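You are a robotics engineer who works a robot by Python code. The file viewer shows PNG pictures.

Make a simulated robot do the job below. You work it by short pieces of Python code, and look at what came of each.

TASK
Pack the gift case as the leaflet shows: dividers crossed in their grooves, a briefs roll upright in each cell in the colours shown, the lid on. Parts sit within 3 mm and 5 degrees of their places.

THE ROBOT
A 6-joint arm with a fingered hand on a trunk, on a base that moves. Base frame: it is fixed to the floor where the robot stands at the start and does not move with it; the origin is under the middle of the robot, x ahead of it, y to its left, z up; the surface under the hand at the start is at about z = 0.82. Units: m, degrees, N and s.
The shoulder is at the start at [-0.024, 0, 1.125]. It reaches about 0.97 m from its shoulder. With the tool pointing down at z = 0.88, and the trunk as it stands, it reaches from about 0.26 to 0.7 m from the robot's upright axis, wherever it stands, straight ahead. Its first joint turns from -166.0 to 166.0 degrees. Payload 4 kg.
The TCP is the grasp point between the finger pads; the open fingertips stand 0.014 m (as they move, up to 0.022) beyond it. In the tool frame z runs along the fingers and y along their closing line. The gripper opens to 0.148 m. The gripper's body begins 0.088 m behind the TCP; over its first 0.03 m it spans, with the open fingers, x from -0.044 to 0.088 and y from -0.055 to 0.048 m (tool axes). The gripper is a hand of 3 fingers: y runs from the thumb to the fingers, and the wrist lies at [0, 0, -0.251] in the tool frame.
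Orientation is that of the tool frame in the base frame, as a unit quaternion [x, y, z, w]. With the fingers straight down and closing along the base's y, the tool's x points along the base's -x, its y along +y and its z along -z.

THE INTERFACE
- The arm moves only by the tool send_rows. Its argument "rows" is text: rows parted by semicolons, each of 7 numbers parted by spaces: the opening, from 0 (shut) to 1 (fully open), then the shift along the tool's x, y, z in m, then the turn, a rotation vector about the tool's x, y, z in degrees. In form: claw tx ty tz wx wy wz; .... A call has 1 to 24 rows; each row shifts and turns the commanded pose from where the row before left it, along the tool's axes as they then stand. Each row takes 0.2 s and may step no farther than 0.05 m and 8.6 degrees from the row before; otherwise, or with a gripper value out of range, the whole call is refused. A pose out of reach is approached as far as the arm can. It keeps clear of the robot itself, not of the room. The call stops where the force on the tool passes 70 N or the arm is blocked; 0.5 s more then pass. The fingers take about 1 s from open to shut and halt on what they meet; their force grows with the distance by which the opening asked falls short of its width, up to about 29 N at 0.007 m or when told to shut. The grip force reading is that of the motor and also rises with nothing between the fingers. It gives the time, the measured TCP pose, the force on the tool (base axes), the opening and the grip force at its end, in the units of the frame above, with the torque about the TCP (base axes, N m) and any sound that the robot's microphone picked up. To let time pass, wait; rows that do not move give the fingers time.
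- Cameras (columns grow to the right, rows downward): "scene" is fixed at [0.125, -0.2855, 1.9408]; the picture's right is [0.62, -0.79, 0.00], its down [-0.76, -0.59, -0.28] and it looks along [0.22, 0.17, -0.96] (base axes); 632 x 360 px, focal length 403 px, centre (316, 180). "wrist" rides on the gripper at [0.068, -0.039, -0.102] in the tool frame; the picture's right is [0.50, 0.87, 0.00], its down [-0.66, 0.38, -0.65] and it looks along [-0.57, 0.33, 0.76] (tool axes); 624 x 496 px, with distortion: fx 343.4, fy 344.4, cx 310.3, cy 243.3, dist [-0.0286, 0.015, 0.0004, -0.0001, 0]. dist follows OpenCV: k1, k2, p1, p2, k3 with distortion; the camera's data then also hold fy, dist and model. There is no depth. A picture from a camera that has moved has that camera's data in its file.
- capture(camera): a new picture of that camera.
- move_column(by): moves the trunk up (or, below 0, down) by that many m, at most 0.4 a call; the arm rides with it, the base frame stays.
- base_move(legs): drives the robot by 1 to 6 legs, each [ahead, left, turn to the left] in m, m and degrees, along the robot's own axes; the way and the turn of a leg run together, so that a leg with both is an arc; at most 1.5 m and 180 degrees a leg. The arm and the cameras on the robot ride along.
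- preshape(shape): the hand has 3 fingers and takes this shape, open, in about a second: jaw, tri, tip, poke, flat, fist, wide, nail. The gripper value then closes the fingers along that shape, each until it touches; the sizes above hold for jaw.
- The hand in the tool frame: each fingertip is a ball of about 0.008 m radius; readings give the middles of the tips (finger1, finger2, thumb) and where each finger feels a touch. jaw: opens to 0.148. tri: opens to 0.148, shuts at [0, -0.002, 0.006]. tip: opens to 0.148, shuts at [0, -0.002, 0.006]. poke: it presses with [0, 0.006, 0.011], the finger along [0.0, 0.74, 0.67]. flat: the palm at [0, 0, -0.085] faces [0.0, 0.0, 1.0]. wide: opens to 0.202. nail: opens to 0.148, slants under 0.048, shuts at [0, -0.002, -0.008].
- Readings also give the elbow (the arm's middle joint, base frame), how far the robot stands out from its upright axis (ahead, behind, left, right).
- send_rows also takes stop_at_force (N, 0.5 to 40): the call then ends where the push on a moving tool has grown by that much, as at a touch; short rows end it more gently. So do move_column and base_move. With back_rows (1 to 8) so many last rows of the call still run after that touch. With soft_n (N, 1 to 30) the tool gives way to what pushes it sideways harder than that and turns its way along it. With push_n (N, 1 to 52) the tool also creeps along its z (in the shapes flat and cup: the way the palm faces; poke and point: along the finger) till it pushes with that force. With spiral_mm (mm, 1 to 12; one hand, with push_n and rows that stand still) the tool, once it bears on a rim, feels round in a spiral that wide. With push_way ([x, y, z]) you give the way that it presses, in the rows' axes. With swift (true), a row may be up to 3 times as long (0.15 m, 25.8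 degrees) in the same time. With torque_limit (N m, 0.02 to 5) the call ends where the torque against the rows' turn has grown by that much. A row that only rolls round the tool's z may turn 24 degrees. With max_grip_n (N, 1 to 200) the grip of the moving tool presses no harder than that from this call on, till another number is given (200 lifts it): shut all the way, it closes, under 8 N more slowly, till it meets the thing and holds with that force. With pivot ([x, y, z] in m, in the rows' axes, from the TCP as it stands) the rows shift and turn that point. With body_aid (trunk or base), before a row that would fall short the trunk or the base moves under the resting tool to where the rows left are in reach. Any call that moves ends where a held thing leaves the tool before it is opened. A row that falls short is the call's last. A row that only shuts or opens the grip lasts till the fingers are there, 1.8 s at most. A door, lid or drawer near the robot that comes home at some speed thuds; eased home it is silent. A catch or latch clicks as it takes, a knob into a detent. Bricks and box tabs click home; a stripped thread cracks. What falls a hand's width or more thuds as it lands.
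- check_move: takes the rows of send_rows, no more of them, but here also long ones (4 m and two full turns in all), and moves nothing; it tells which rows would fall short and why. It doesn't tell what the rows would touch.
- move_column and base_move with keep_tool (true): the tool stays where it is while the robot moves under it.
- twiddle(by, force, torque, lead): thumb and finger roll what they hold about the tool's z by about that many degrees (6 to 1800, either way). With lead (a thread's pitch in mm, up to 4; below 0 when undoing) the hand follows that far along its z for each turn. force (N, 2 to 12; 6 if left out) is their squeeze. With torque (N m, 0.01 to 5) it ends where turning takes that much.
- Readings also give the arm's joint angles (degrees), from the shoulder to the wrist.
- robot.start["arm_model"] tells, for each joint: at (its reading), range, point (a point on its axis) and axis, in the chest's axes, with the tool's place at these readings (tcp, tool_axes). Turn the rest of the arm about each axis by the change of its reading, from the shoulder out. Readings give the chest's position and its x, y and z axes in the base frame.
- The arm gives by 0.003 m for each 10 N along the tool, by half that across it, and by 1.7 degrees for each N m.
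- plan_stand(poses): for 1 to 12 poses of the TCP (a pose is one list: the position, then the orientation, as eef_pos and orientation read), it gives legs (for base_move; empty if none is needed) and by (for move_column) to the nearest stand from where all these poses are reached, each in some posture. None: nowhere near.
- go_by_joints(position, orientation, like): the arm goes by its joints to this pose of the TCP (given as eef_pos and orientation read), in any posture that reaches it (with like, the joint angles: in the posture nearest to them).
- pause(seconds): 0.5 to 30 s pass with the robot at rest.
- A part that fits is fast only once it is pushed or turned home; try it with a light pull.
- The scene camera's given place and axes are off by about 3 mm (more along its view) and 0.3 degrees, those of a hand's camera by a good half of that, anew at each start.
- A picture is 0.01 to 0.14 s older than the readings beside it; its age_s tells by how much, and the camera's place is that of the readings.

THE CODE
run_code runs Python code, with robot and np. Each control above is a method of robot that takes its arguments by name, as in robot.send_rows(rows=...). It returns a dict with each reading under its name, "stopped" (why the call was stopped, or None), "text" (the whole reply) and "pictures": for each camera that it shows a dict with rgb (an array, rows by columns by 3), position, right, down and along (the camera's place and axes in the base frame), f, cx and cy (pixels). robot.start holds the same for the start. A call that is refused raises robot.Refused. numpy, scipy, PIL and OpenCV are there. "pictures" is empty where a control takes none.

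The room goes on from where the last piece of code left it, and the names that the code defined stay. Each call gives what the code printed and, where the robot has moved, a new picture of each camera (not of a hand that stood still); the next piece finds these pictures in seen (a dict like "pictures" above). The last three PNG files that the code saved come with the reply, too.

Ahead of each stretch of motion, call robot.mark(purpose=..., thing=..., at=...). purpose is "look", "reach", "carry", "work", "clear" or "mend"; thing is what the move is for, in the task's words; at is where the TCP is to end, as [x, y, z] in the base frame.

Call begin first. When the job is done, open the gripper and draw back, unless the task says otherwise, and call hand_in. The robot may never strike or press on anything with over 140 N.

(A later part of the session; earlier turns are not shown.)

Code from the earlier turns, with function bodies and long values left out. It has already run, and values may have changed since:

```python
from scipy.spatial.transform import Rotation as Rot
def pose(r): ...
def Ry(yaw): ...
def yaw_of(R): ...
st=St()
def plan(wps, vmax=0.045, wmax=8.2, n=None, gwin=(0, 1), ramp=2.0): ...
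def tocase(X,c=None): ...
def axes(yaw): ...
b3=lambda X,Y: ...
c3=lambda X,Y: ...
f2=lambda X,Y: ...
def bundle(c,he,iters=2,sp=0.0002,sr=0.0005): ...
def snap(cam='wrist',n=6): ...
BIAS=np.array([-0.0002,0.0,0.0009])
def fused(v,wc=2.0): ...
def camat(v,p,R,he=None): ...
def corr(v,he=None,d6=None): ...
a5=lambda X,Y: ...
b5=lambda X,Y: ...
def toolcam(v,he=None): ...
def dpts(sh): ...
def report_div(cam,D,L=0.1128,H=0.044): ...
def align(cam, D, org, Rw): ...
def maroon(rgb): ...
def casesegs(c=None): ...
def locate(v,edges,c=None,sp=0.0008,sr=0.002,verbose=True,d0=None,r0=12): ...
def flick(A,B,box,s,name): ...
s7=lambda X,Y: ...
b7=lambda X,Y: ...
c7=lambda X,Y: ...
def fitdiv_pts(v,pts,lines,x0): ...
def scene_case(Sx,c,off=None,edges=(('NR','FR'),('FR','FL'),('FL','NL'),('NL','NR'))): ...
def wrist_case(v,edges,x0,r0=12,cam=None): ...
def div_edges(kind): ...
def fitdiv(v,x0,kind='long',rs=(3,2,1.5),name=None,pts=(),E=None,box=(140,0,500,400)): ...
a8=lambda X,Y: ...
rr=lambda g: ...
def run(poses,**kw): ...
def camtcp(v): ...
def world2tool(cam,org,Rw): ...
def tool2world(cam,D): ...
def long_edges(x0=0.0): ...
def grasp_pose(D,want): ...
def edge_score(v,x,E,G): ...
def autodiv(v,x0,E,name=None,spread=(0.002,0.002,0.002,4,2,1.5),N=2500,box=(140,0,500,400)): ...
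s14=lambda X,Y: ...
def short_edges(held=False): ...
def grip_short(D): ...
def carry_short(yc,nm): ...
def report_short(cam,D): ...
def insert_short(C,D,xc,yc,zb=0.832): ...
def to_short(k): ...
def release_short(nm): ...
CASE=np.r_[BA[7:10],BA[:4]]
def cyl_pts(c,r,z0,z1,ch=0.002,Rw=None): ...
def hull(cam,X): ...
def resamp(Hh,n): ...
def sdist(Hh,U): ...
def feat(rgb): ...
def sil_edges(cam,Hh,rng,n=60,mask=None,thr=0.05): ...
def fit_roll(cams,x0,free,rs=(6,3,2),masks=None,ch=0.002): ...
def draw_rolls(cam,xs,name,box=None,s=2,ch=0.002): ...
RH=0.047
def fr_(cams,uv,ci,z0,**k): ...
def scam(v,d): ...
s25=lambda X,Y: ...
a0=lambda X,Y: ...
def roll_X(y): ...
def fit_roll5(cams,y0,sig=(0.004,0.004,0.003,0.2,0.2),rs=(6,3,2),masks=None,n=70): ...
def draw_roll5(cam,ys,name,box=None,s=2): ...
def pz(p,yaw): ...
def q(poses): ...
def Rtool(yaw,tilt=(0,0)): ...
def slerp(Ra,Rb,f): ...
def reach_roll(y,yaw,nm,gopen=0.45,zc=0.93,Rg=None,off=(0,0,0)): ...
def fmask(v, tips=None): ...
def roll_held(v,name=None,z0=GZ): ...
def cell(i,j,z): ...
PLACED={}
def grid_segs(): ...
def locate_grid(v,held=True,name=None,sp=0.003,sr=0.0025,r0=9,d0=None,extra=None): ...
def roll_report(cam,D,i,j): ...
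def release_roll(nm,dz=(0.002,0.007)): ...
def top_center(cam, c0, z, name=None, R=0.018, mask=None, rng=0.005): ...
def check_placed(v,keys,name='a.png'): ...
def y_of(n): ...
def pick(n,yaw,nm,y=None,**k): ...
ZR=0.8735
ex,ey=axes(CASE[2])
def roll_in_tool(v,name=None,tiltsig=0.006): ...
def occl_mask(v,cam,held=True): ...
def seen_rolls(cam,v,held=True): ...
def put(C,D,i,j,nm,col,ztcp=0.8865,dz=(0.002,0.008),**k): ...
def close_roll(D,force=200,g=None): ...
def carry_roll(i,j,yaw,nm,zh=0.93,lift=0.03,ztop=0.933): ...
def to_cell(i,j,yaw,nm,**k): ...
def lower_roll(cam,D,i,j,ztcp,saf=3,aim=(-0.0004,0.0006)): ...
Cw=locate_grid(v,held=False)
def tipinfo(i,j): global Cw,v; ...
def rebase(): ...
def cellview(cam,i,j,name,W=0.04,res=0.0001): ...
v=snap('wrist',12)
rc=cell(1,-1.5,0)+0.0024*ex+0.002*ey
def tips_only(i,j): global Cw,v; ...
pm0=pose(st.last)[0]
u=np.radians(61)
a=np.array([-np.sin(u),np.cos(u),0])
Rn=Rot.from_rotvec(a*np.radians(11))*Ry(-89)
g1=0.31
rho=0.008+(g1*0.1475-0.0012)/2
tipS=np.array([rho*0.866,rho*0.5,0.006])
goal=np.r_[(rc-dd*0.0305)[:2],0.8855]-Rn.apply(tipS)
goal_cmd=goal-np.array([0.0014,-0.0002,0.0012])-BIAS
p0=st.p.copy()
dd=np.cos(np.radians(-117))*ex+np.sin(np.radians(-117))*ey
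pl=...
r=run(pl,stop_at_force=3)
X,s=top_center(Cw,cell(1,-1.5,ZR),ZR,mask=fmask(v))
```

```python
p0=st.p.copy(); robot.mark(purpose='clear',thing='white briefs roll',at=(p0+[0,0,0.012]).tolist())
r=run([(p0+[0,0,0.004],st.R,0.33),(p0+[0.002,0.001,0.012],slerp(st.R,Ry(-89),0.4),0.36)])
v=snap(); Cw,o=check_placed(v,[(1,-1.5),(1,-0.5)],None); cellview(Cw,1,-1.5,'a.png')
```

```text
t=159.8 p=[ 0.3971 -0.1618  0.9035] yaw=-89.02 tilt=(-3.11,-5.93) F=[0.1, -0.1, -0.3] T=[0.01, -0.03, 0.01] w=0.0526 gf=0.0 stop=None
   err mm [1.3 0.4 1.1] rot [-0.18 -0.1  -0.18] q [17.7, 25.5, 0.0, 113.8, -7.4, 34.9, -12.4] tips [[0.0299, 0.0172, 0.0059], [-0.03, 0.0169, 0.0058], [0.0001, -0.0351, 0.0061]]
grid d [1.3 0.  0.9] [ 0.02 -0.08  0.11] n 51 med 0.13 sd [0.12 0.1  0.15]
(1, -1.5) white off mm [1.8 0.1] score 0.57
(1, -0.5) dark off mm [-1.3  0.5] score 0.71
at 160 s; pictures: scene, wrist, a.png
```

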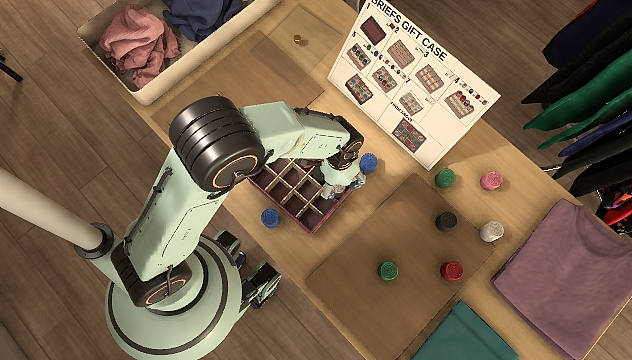

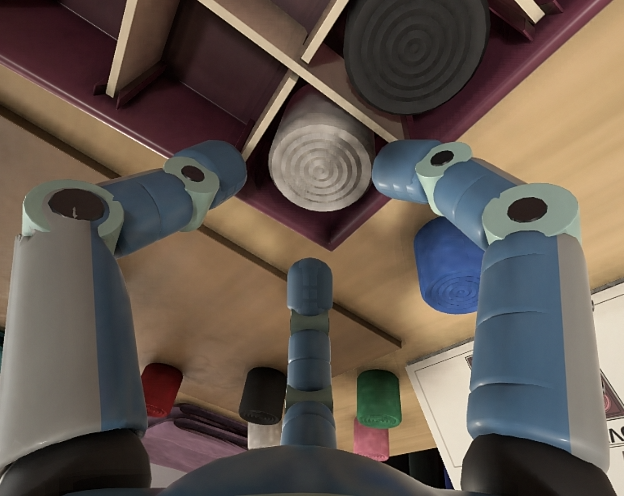

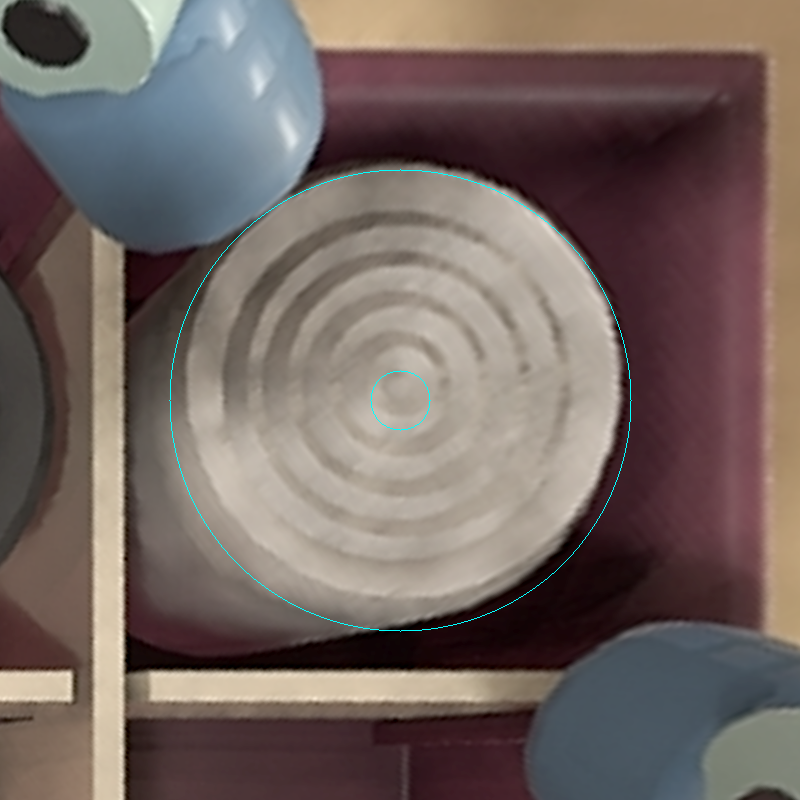

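```python
GZ=-0.005; nm='blue briefs roll'
def put(C,D,i,j,nm,col,ztcp=0.8865,dz=(0.002,0.008),ease=7,**k):
    r=lower_roll(C,D,i,j,ztcp,ease=ease,**k)
    v=snap(); C2=locate_grid(v); D=roll_held(v,z0=GZ); t,b=roll_report(C2,D,i,j)
    if np.hypot(*((t+b)[:2]/2))>0.002 or C2['T'][0][2]>ztcp+0.006: print('not released'); return None
    r=release_roll(nm,dz); PLACED[(i,j)]=col
    v=snap(); C3,o=check_placed(v,[(i,j)],None); cellview(C3,i,j,'c.png'); seen_rolls(C3,v,False); return o.get((i,j))
def lower_roll(cam,D,i,j,ztcp,saf=3,aim=(-0.0004,0.0003),ease=7):
    p,R=cam['T']; Rw=R*Rot.from_rotvec(D[3:]); ax=Rw.apply([0,0,1]); rv=np.cross(ax,[0,0,-1.]); g=st.g
    if np.linalg.norm(rv)<np.radians(1.5): rv=rv*0
    Rc=Rot.from_rotvec(rv); mid=p+(Rc*R).apply(D[:3]+Rot.from_rotvec(D[3:]).apply([0,0,RH*0.55]))
    dxy=cell(i,j,0)+aim[0]*ex+aim[1]*ey-mid; dxy[2]=0; p_=st.p+dxy; dz=ztcp-p[2]; Rn=Rc*st.R
    n=int(np.ceil(-dz/0.0049)); pl=[(p_+[0,0,dz*k/n]-dxy*max(0,1-k/2),slerp(st.R,Rn,min(1,k/2)),g) for k in range(1,n+1)]
    return run(pl,stop_at_force=saf,max_grip_n=ease)
res=pick('blueF',-72,nm,zc=0.915)
if res: v,D=res
```

```text
t=161.9 p=[ 0.5148 -0.1828  0.8618] yaw=-71.77 tilt=(-0.03,0.16) F=[-0.7, -0.3, 0.3] T=[0.01, -0.03, 0.02] w=0.0652 gf=0.0 stop=None
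   err mm [2.1 1.1 0.1] rot [0.16 0.03 0.23] q [18.9, 41.9, 0.0, 88.4, 3.7, 42.7, -39.5] tips [[0.0353, 0.0206, 0.0052], [-0.0352, 0.0199, 0.0062], [-0.0001, -0.0415, 0.006]]
roll in tool [-0.4 -3.2 -5.8] [ 0.  -0.2  0. ] n 98 med 0.21 centre px diff [-0.6  2. ]
at 162 s; pictures: scene, wrist, a.png
```

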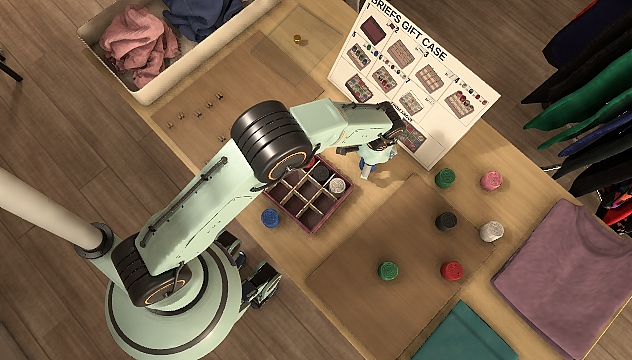

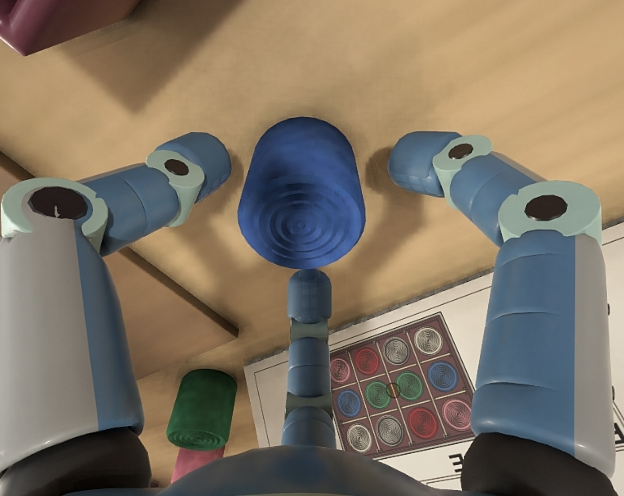

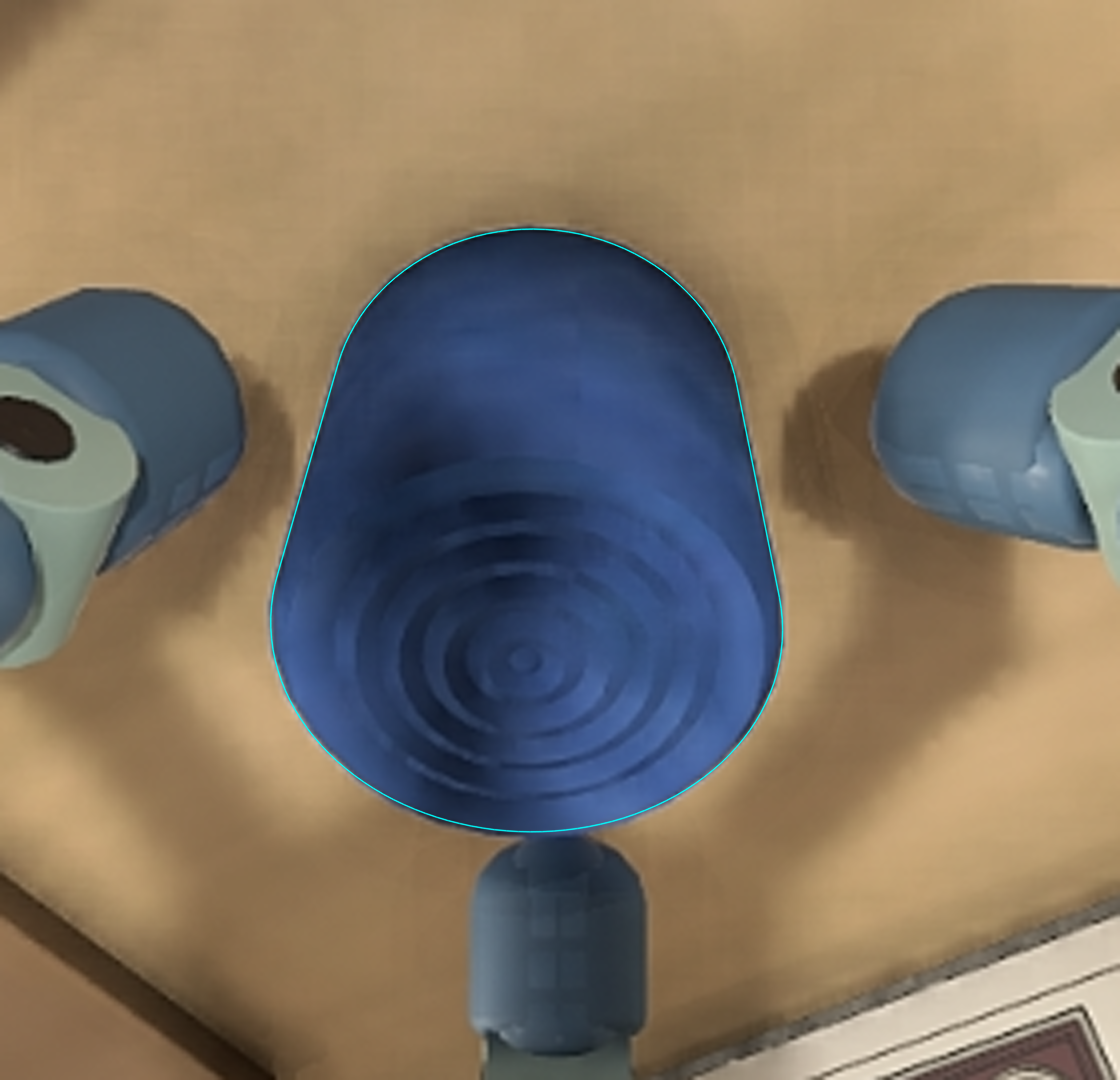

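```python
ok=close_roll(D,200); print(ok)
if ok:
    res=to_cell(0,-1.5,-63,nm,zh=0.929,ztop=0.932)
    if res: v,D,C=res
```

```text
t=163.2 p=[ 0.511  -0.1849  0.8621] yaw=-71.93 tilt=(0.00,0.00) F=[0.3, 0.0, -0.7] T=[0.0, 0.03, 0.01] w=0.0457 gf=26.4 stop=None
   err mm [ 1.2  0.4 -0.4] rot [0.   0.   0.07] q [19.1, 41.6, 0.0, 89.0, 3.7, 42.4, -39.9] tips [[0.0236, 0.0129, 0.0054], [-0.0235, 0.0135, 0.0049], [-0.0002, -0.0285, 0.0038]]
    touch: [[0.0198, 0.0119, 0.0051], [-0.02, 0.0116, 0.0053], [0.0007, -0.0229, 0.0042]]
True
t=165.5 p=[ 0.3405 -0.1555  0.9309] yaw=-63.18 tilt=(-0.06,-0.10) F=[-0.4, 0.3, -0.3] T=[0.01, 0.0, -0.04] w=0.0451 gf=25.6 stop=None
   err mm [1.2 1.1 1.9] rot [-0.1   0.06 -0.18] q [23.7, 16.3, 0.0, 124.9, 5.5, 32.1, -55.0] tips [[0.0236, 0.0129, 0.0054], [-0.0235, 0.0135, 0.0049], [-0.0002, -0.0285, 0.0038]]
    touch: [[0.0205, 0.0117, 0.0046], [-0.0208, 0.0116, 0.0049], [-0.0004, -0.0229, 0.0034]]
held roll top [-0.4  0.3 -6.3] tilt [0.7 0.5] bottom [-0.  -0.2 40.7] n 79 med 0.26
grid d [ 0.6 -0.3  1.3] [-0.04  0.03 -0.02] n 68 med 0.12 sd [0.13 0.15 0.2 ]
vs cell: top [  1.6  -0.2 937.9] bottom [  0.8  -0.3 890.9] tcp [  1.   -0.  931.6]
   (1, 0.5) red off [ 1.2 -1.2] score 0.63 slope [0.77 0.46]
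at 166 s; pictures: scene, wrist, a.png, b.png
```

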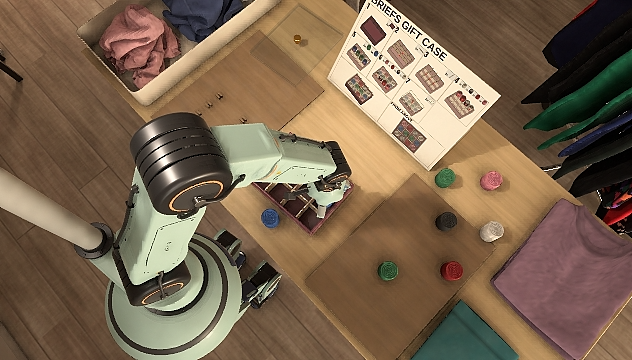

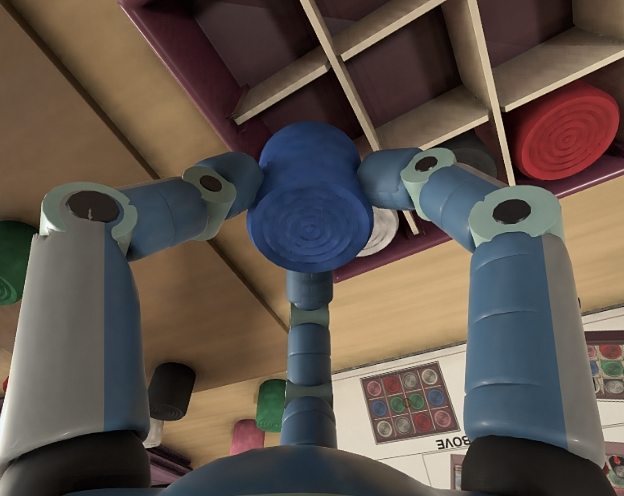

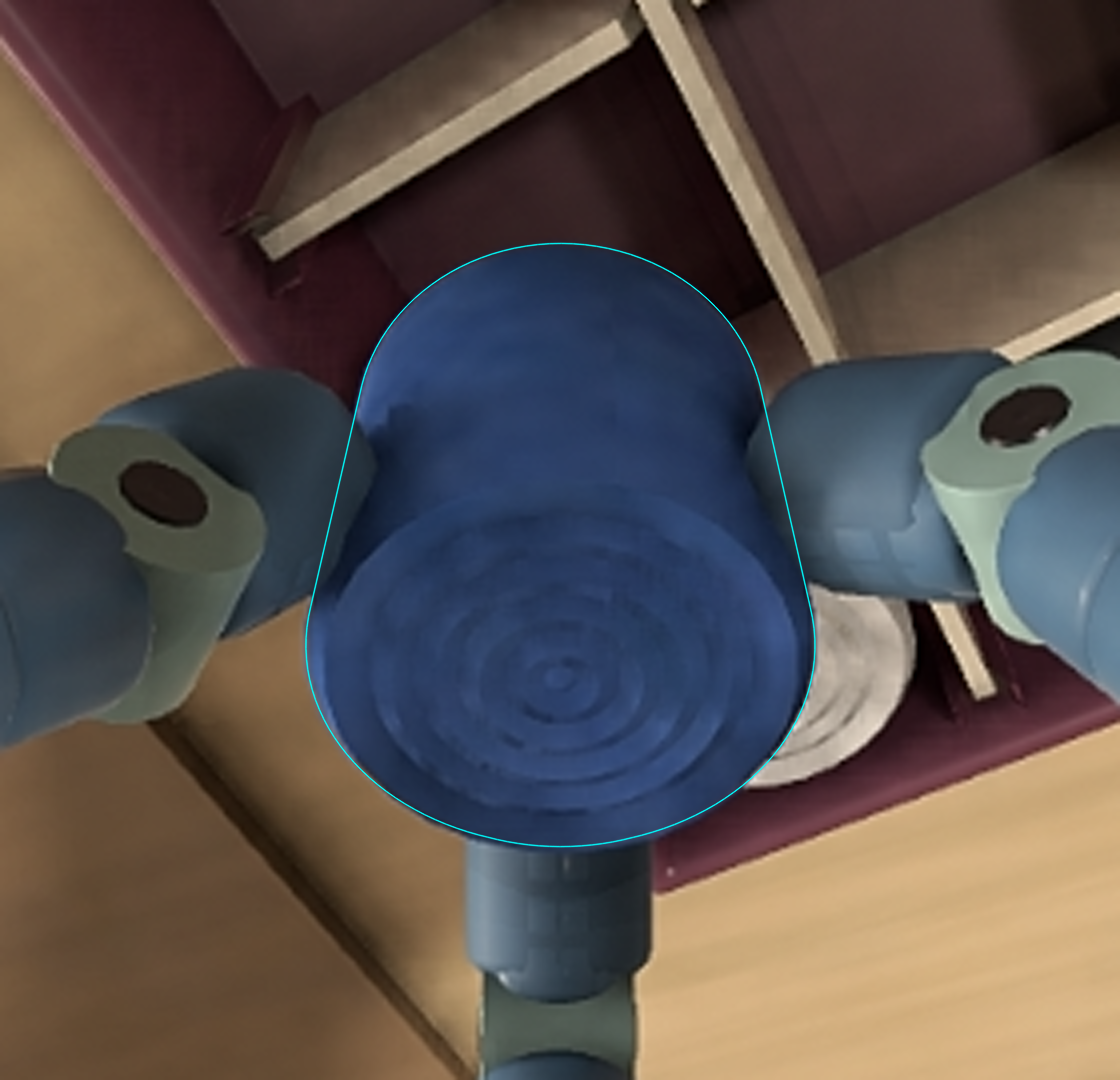

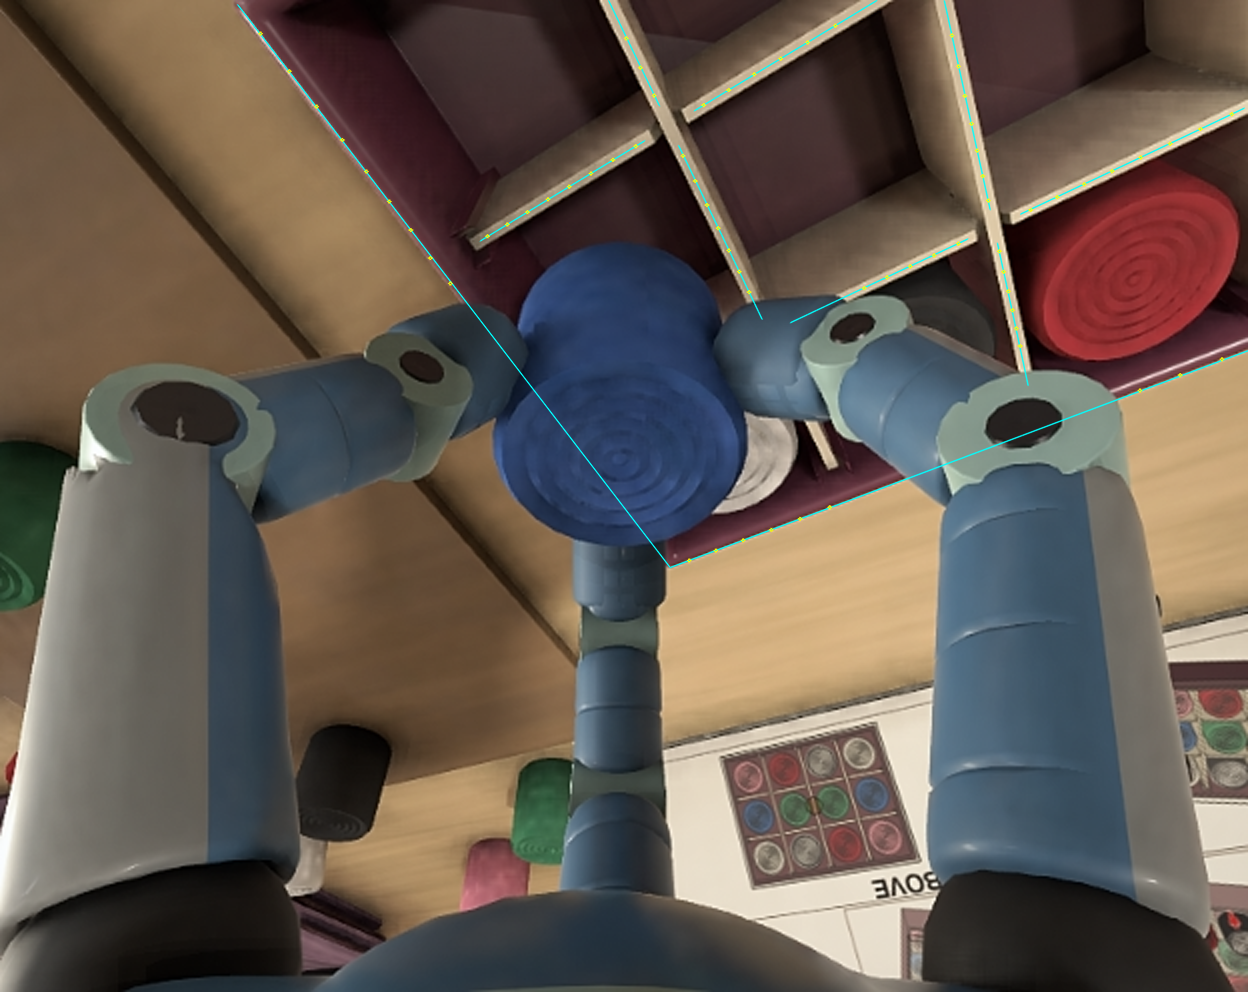

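```python
print(put(C,D,0,-1.5,nm,'blue',ztcp=0.8875))
```

```text
t=167.7 p=[ 0.3395 -0.1553  0.8855] yaw=-63.19 tilt=(-0.16,-0.04) F=[0.3, 0.1, 0.0] T=[-0.01, -0.02, -0.04] w=0.0461 gf=7.5 stop=None
   err mm [1.8 0.7 0.6] rot [-0.04  0.16 -0.18] q [23.3, 22.3, 0.0, 125.7, 6.7, 25.4, -56.0] tips [[0.025, 0.0145, 0.0051], [-0.0248, 0.0152, 0.0055], [0.0001, -0.0289, 0.0054]]
    touch: [[0.0201, 0.0128, 0.005], [-0.0203, 0.0125, 0.0051], [0.0002, -0.0229, 0.0044]]
grid d [ 0.8 -0.3  1.5] [-0.03  0.21 -0.05] n 51 med 0.12 sd [0.11 0.06 0.14]
held roll top [ 0.2 -0.2 -6.7] tilt [-0.3  0.3] bottom [ 0.4 -0.  40.3] n 72 med 0.49
vs cell: top [ -0.1   0.7 893.8] bottom [ -0.3   1.  846.8] tcp [  0.1   0.7 887.1]
t=168.6 p=[ 0.3395 -0.1558  0.8935] yaw=-63.34 tilt=(-0.16,-0.04) F=[-0.6, 0.8, 0.8] T=[-0.02, 0.01, 0.0] w=0.0529 gf=0.0 stop=None
   err mm [1.8 0.2 0.6] rot [-0.04  0.16 -0.34] q [23.4, 21.2, 0.0, 125.7, 6.5, 26.5, -55.7] tips [[0.0293, 0.017, 0.0057], [-0.0297, 0.0172, 0.0059], [0.0004, -0.0328, 0.0055]]
grid d [ 0.9 -0.1  1. ] [0.2  0.08 0.06] n 70 med 0.17 sd [0.1  0.09 0.17]
(0, -1.5) blue off mm [3.  3.5] score 0.48
   (1, -1.5) white off [1.7 0.1] score 0.47 slope [ 1.01 -0.32]
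   (0, -1.5) blue off [3.  3.5] score 0.48 slope [ 0.56 -0.29]
[3.  3.5]
at 169 s; pictures: scene, wrist, c.png
```

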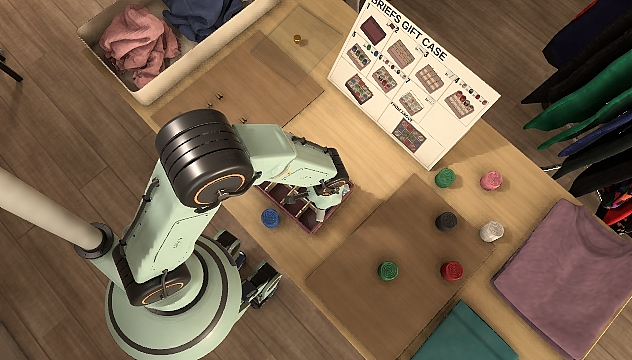

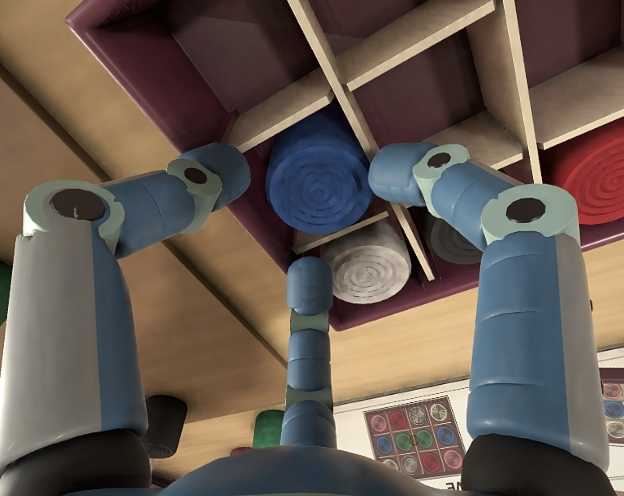

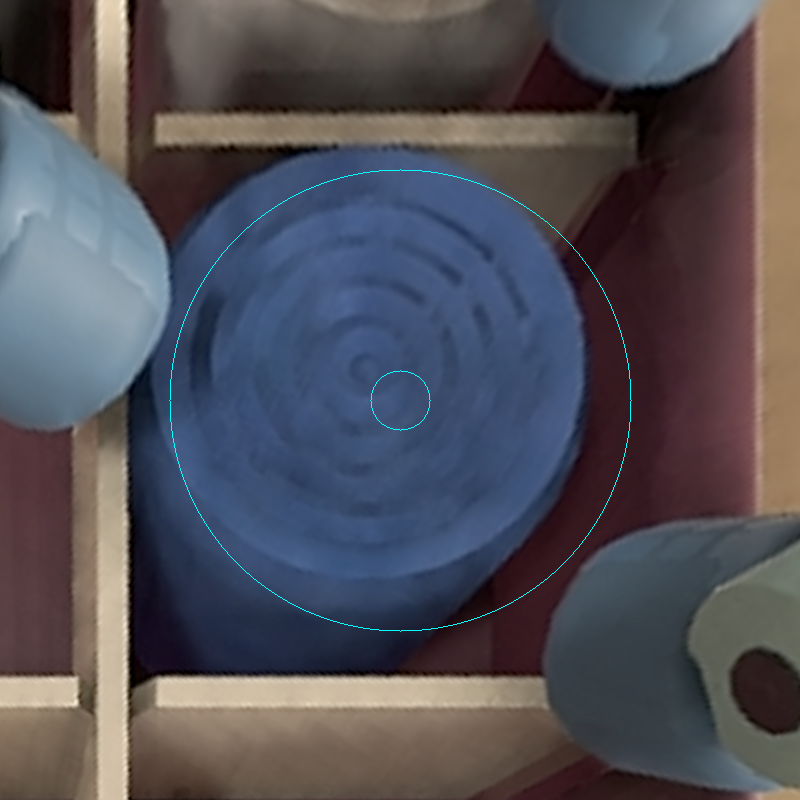

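```python
def cdir(deg): return np.cos(np.radians(deg))*ex+np.sin(np.radians(deg))*ey
def nudge_hover(i,j,off,nm,ang=None,dev=20,g1=0.31,tilt=11,yaw=None):
    global NG
    ang=np.degrees(np.arctan2(off[1],off[0])) if ang is None else ang
    y0=yaw_of(st.R); base={0:150,1:30,2:-90}
    dl={f:(ang+CASE[2]-(y0+b)+180)%360-180 for f,b in base.items()}; f=min(dl,key=lambda k:abs(dl[k]))
    yw_=y0+np.sign(dl[f])*max(0,abs(dl[f])-dev) if yaw is None else yaw
    u=np.radians(yw_+base[f]); a=np.array([-np.sin(u),np.cos(u),0]); Rn=Rot.from_rotvec(a*np.radians(tilt))*Ry(yw_)
    rho=0.008+(g1*0.1475-0.0012)/2; tipS=np.array([[rho*0.866,rho*0.5,0.006],[-rho*0.866,rho*0.5,0.006],[0,-rho,0.006]][f])
    rc=cell(i,j,0)+(off[0]*ex+off[1]*ey)/1000
    goal=np.r_[(rc+cdir(ang)*0.0305)[:2],0.8855]-Rn.apply(tipS)
    v=snap(); Cw=locate_grid(v,held=False); gc=goal-(Cw['T'][0]-pose(st.last)[0])-BIAS-[0.001,0,0]
    robot.mark(purpose='mend',thing=nm,at=gc.tolist()); NG=(i,j,f,ang,rc); print('finger',f,'yaw',yw_,'ang',ang)
    pl=plan([((st.p+gc)/2+[0,0,0.004],slerp(st.R,Rn,0.6),(st.g+g1)/2),(gc,Rn,g1)],vmax=0.02,ramp=1.5)
    r=run(pl); tips_only(i,j); return r
def nudge_push(end=(0,0),zc=0.8806,reach=0.0263):
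    i,j,f,ang,rc=NG; p,R=Cw['T']; tip=p+R.apply(st.last['fingertips'][f])
    e=cell(i,j,0)+(end[0]*ex+end[1]*ey)/1000+cdir(ang)*reach; s0=rc+cdir(ang)*0.0285
    d1=np.r_[(s0-tip)[:2],zc-tip[2]]; d2=np.r_[(e-tip)[:2],zc-tip[2]]-cdir(ang)*0.0011; p0=st.p.copy(); n=max(2,int(np.ceil(np.linalg.norm(d2-d1)/0.0025)))
    pl=[(p0+d1*[0.45,0.45,0.55],st.R,st.g),(p0+d1,st.R,st.g)]+[(p0+d1+(d2-d1)*k/n,st.R,st.g) for k in range(1,n+1)]
    r=run(pl,stop_at_force=3); tips_only(i,j); cellview(Cw,i,j,'a.png'); c=cell(i,j,ZR)
    X,s=top_center(Cw,c,ZR,mask=fmask(v)); print('roll',((tocase(X)-tocase(c))*1000).round(1),round(s,2)); return r
r=nudge_hover(0,-1.5,(3.0,3.5),nm)
```

```text
grid d [ 0.9 -0.1  0.9] [0.22 0.08 0.07] n 70 med 0.18 sd [0.11 0.09 0.17]
finger 0 yaw -83.82203949354601 ang 49.398705354995535
t=170.0 p=[ 0.3537 -0.1586  0.8972] yaw=-83.36 tilt=(-4.48,-9.77) F=[-0.2, -0.4, -0.2] T=[0.02, -0.01, 0.03] w=0.0452 gf=0.0 stop=None
   err mm [ 2.3 -1.5  2.1] rot [ 0.23  0.06 -0.  ] q [16.2, 22.7, 0.0, 122.4, -17.4, 30.4, -7.0] tips [[0.0269, 0.0152, 0.0055], [-0.0268, 0.0149, 0.0058], [-0.0001, -0.0303, 0.0048]]
grid d [ 1.4 -0.2  0.9] [ 0.2  -0.02  0.13] n 59 med 0.14 sd [0.07 0.09 0.09]
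[[ 24.3  27.2 886.1]
 [ 33.2 -25.1 894.4]
 [-15.7  -6.1 895.4]]
at 170 s; pictures: scene, wrist
```

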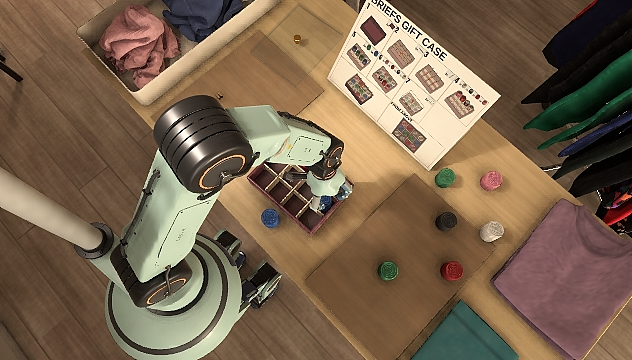

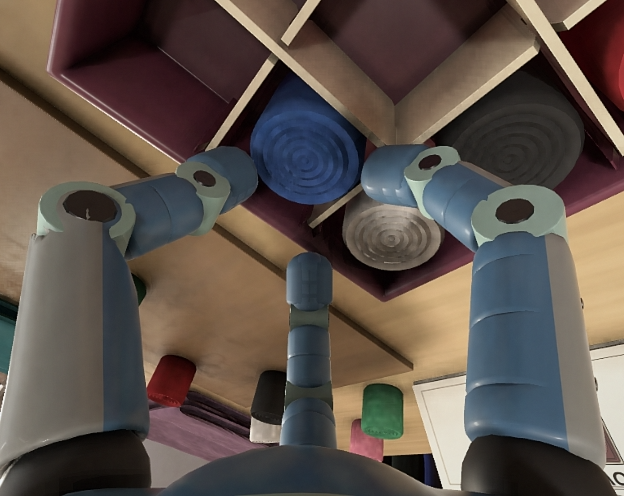

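```python
r=nudge_push(zc=0.8808)
```

```text
t=171.5 p=[ 0.3447 -0.1633  0.8909] yaw=-83.36 tilt=(-4.39,-9.85) F=[-0.1, 0.7, -0.2] T=[-0.01, -0.02, 0.03] w=0.0455 gf=0.0 stop=None
   err mm [1.7 1.4 1.1] rot [ 0.15 -0.02  0.01] q [17.5, 22.7, 0.0, 123.8, -17.9, 28.8, -7.8] tips [[0.0269, 0.0152, 0.0055], [-0.0268, 0.0149, 0.0058], [-0.0001, -0.0303, 0.0048]]
grid d [ 1.2 -0.4  1.5] [ 0.28 -0.05  0.31] n 55 med 0.12 sd [0.07 0.08 0.09]
[[ 15.7  20.  881.3]
 [ 24.8 -32.3 889.5]
 [-24.2 -13.5 890.5]]
roll [-0.6 -1.5  0. ] 0.49
at 172 s; pictures: scene, wrist, a.png
```

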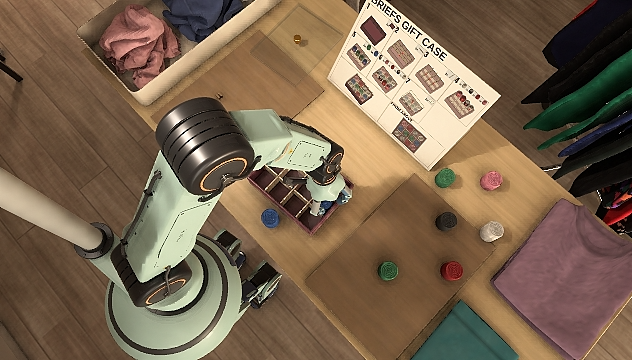

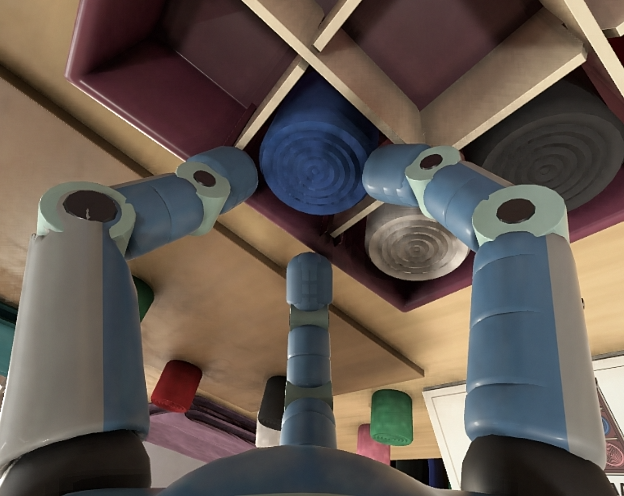

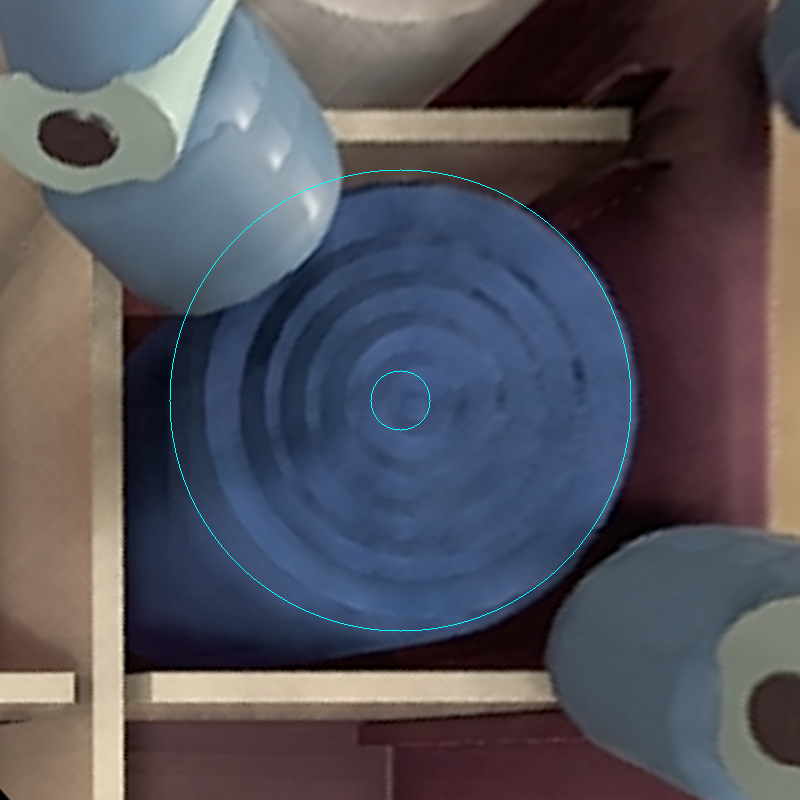

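```python
GZ=-0.004; nm='green briefs roll'
def release_roll(nm,dz=(0.002,0.007)):
    p_=st.p.copy(); robot.mark(purpose='clear',thing=nm,at=[p_[0],p_[1],0.91])
    return run([(p_,st.R,0.293),(p_,st.R,0.315),(p_,st.R,0.337),(p_+[0,0,0.001],st.R,0.359),(p_+[0,0,dz[1]],st.R,0.382)])
res=pick('greenN',-80,nm,zc=0.92)
if res: v,D=res
```

```text
t=174.0 p=[ 0.3016 -0.4023  0.8713] yaw=-80.18 tilt=(-0.24,-0.10) F=[0.0, -0.5, 0.3] T=[0.02, 0.02, 0.01] w=0.0659 gf=0.1 stop=None
   err mm [ 2.8 -0.3 -0.3] rot [-0.1   0.24 -0.18] q [51.1, 37.5, 0.0, 100.9, 9.5, 37.2, -68.2] tips [[0.0352, 0.0203, 0.0059], [-0.0354, 0.0213, 0.0066], [-0.0002, -0.0405, 0.0054]]
roll in tool [ 2.1 -3.9 -4.1] [-0.1  0.   0. ] n 105 med 0.24 centre px diff [0.8 1.9]
at 174 s; pictures: scene, wrist, a.png
```

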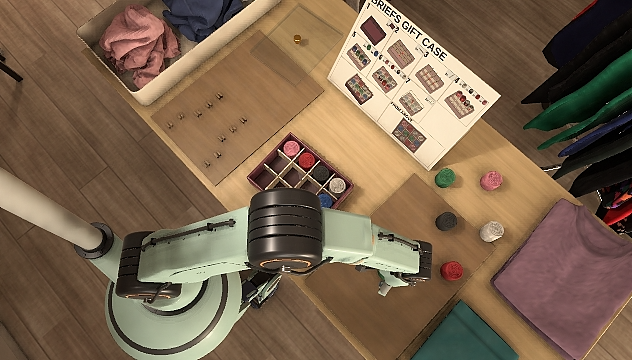

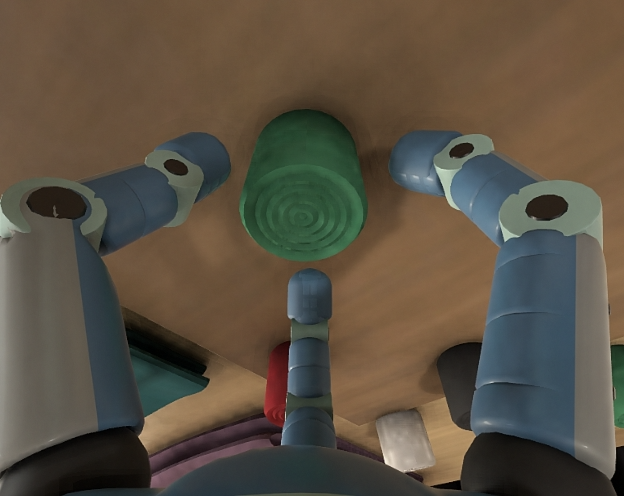

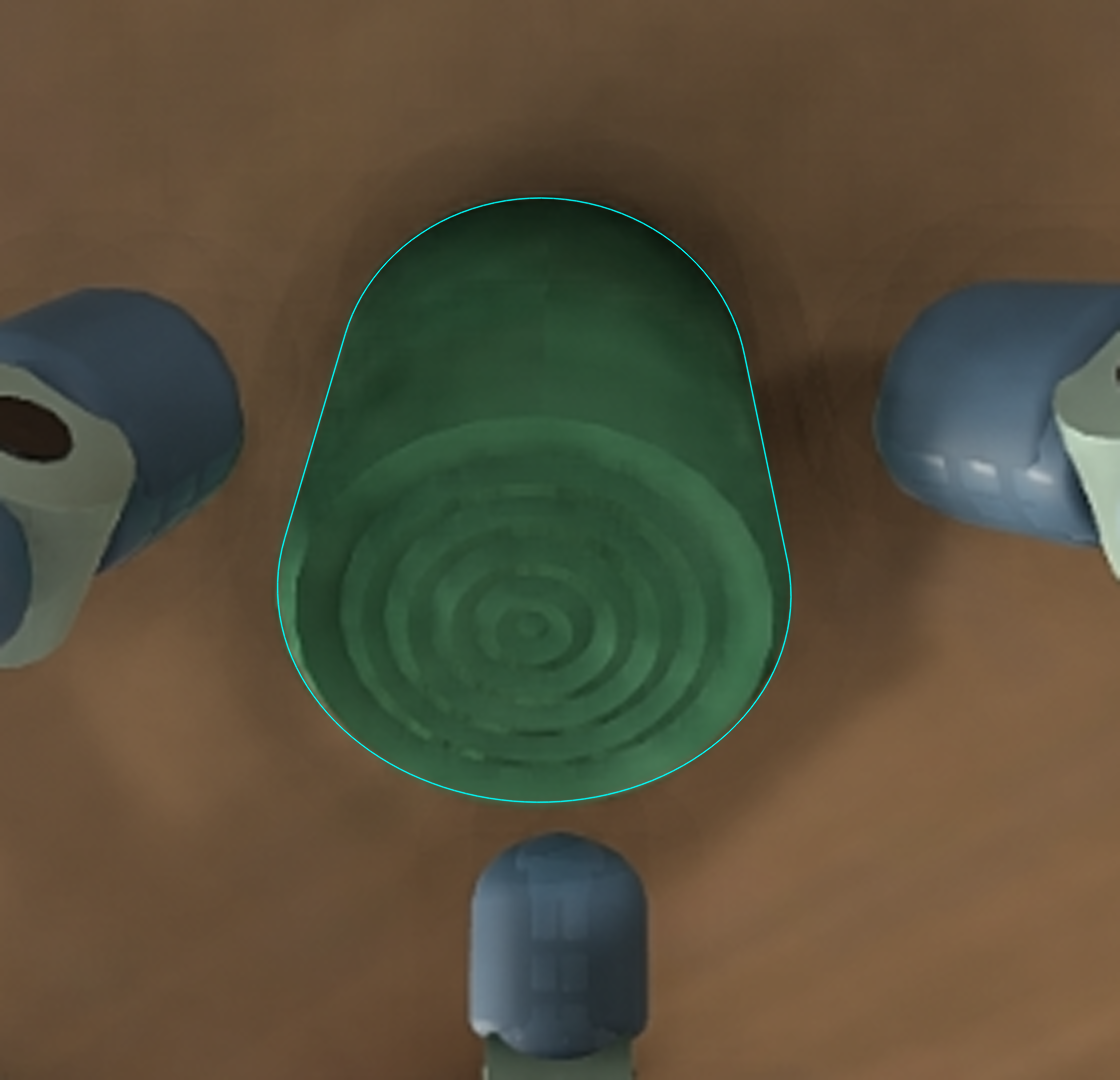

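```python
ok=close_roll(D,200); print(ok)
if ok:
    res=to_cell(0,-0.5,-83,nm,zh=0.930,ztop=0.933)
    if res: v,D,C=res
```

```text
t=175.4 p=[ 0.2961 -0.4004  0.872 ] yaw=-80.18 tilt=(-0.24,-0.10) F=[0.9, 0.3, -0.2] T=[-0.01, -0.01, 0.01] w=0.0445 gf=24.3 stop=None
   err mm [1.5 0.2 0.3] rot [-0.1   0.24 -0.18] q [51.3, 37.0, 0.0, 101.9, 9.6, 36.7, -68.6] tips [[0.0234, 0.0142, 0.0052], [-0.0232, 0.014, 0.0044], [0.0, -0.0282, 0.005]]
    touch: [[0.0206, 0.0123, 0.0055], [-0.0198, 0.0112, 0.0052], [0.0011, -0.0238, 0.0045]]
True
t=178.4 p=[ 0.3434 -0.0982  0.9314] yaw=-82.87 tilt=(-0.14,-0.33) F=[0.7, 0.3, -0.3] T=[-0.01, -0.05, 0.0] w=0.0448 gf=23.1 stop=None
   err mm [0.9 1.5 1.4] rot [-0.33  0.14  0.13] q [15.2, 14.1, 0.0, 127.8, 3.3, 30.7, -25.1] tips [[0.0234, 0.0142, 0.0052], [-0.0232, 0.014, 0.0044], [0.0, -0.0282, 0.005]]
    touch: [[0.0208, 0.0109, 0.0043], [-0.0197, 0.011, 0.0049], [0.0014, -0.0238, 0.0047]]
held roll top [ 0.1 -0.4 -4.6] tilt [-0.6 -0.4] bottom [-0.2  0.1 42.4] n 79 med 0.14
grid d [1.4 0.4 2. ] [-0.07  0.03  0.04] n 81 med 0.24 sd [0.14 0.14 0.14]
vs cell: top [  1.4   0.9 937.9] bottom [  1.8   0.5 890.9] tcp [  1.7   0.8 933.3]
   (1, 1.5) pink off [-0.6 -1.7] score 0.65 slope [0.64 0.32]
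   (1, 0.5) red off [ 1.5 -1.3] score 0.57 slope [ 0.66 -0.03]
at 178 s; pictures: scene, wrist, a.png, b.png
```

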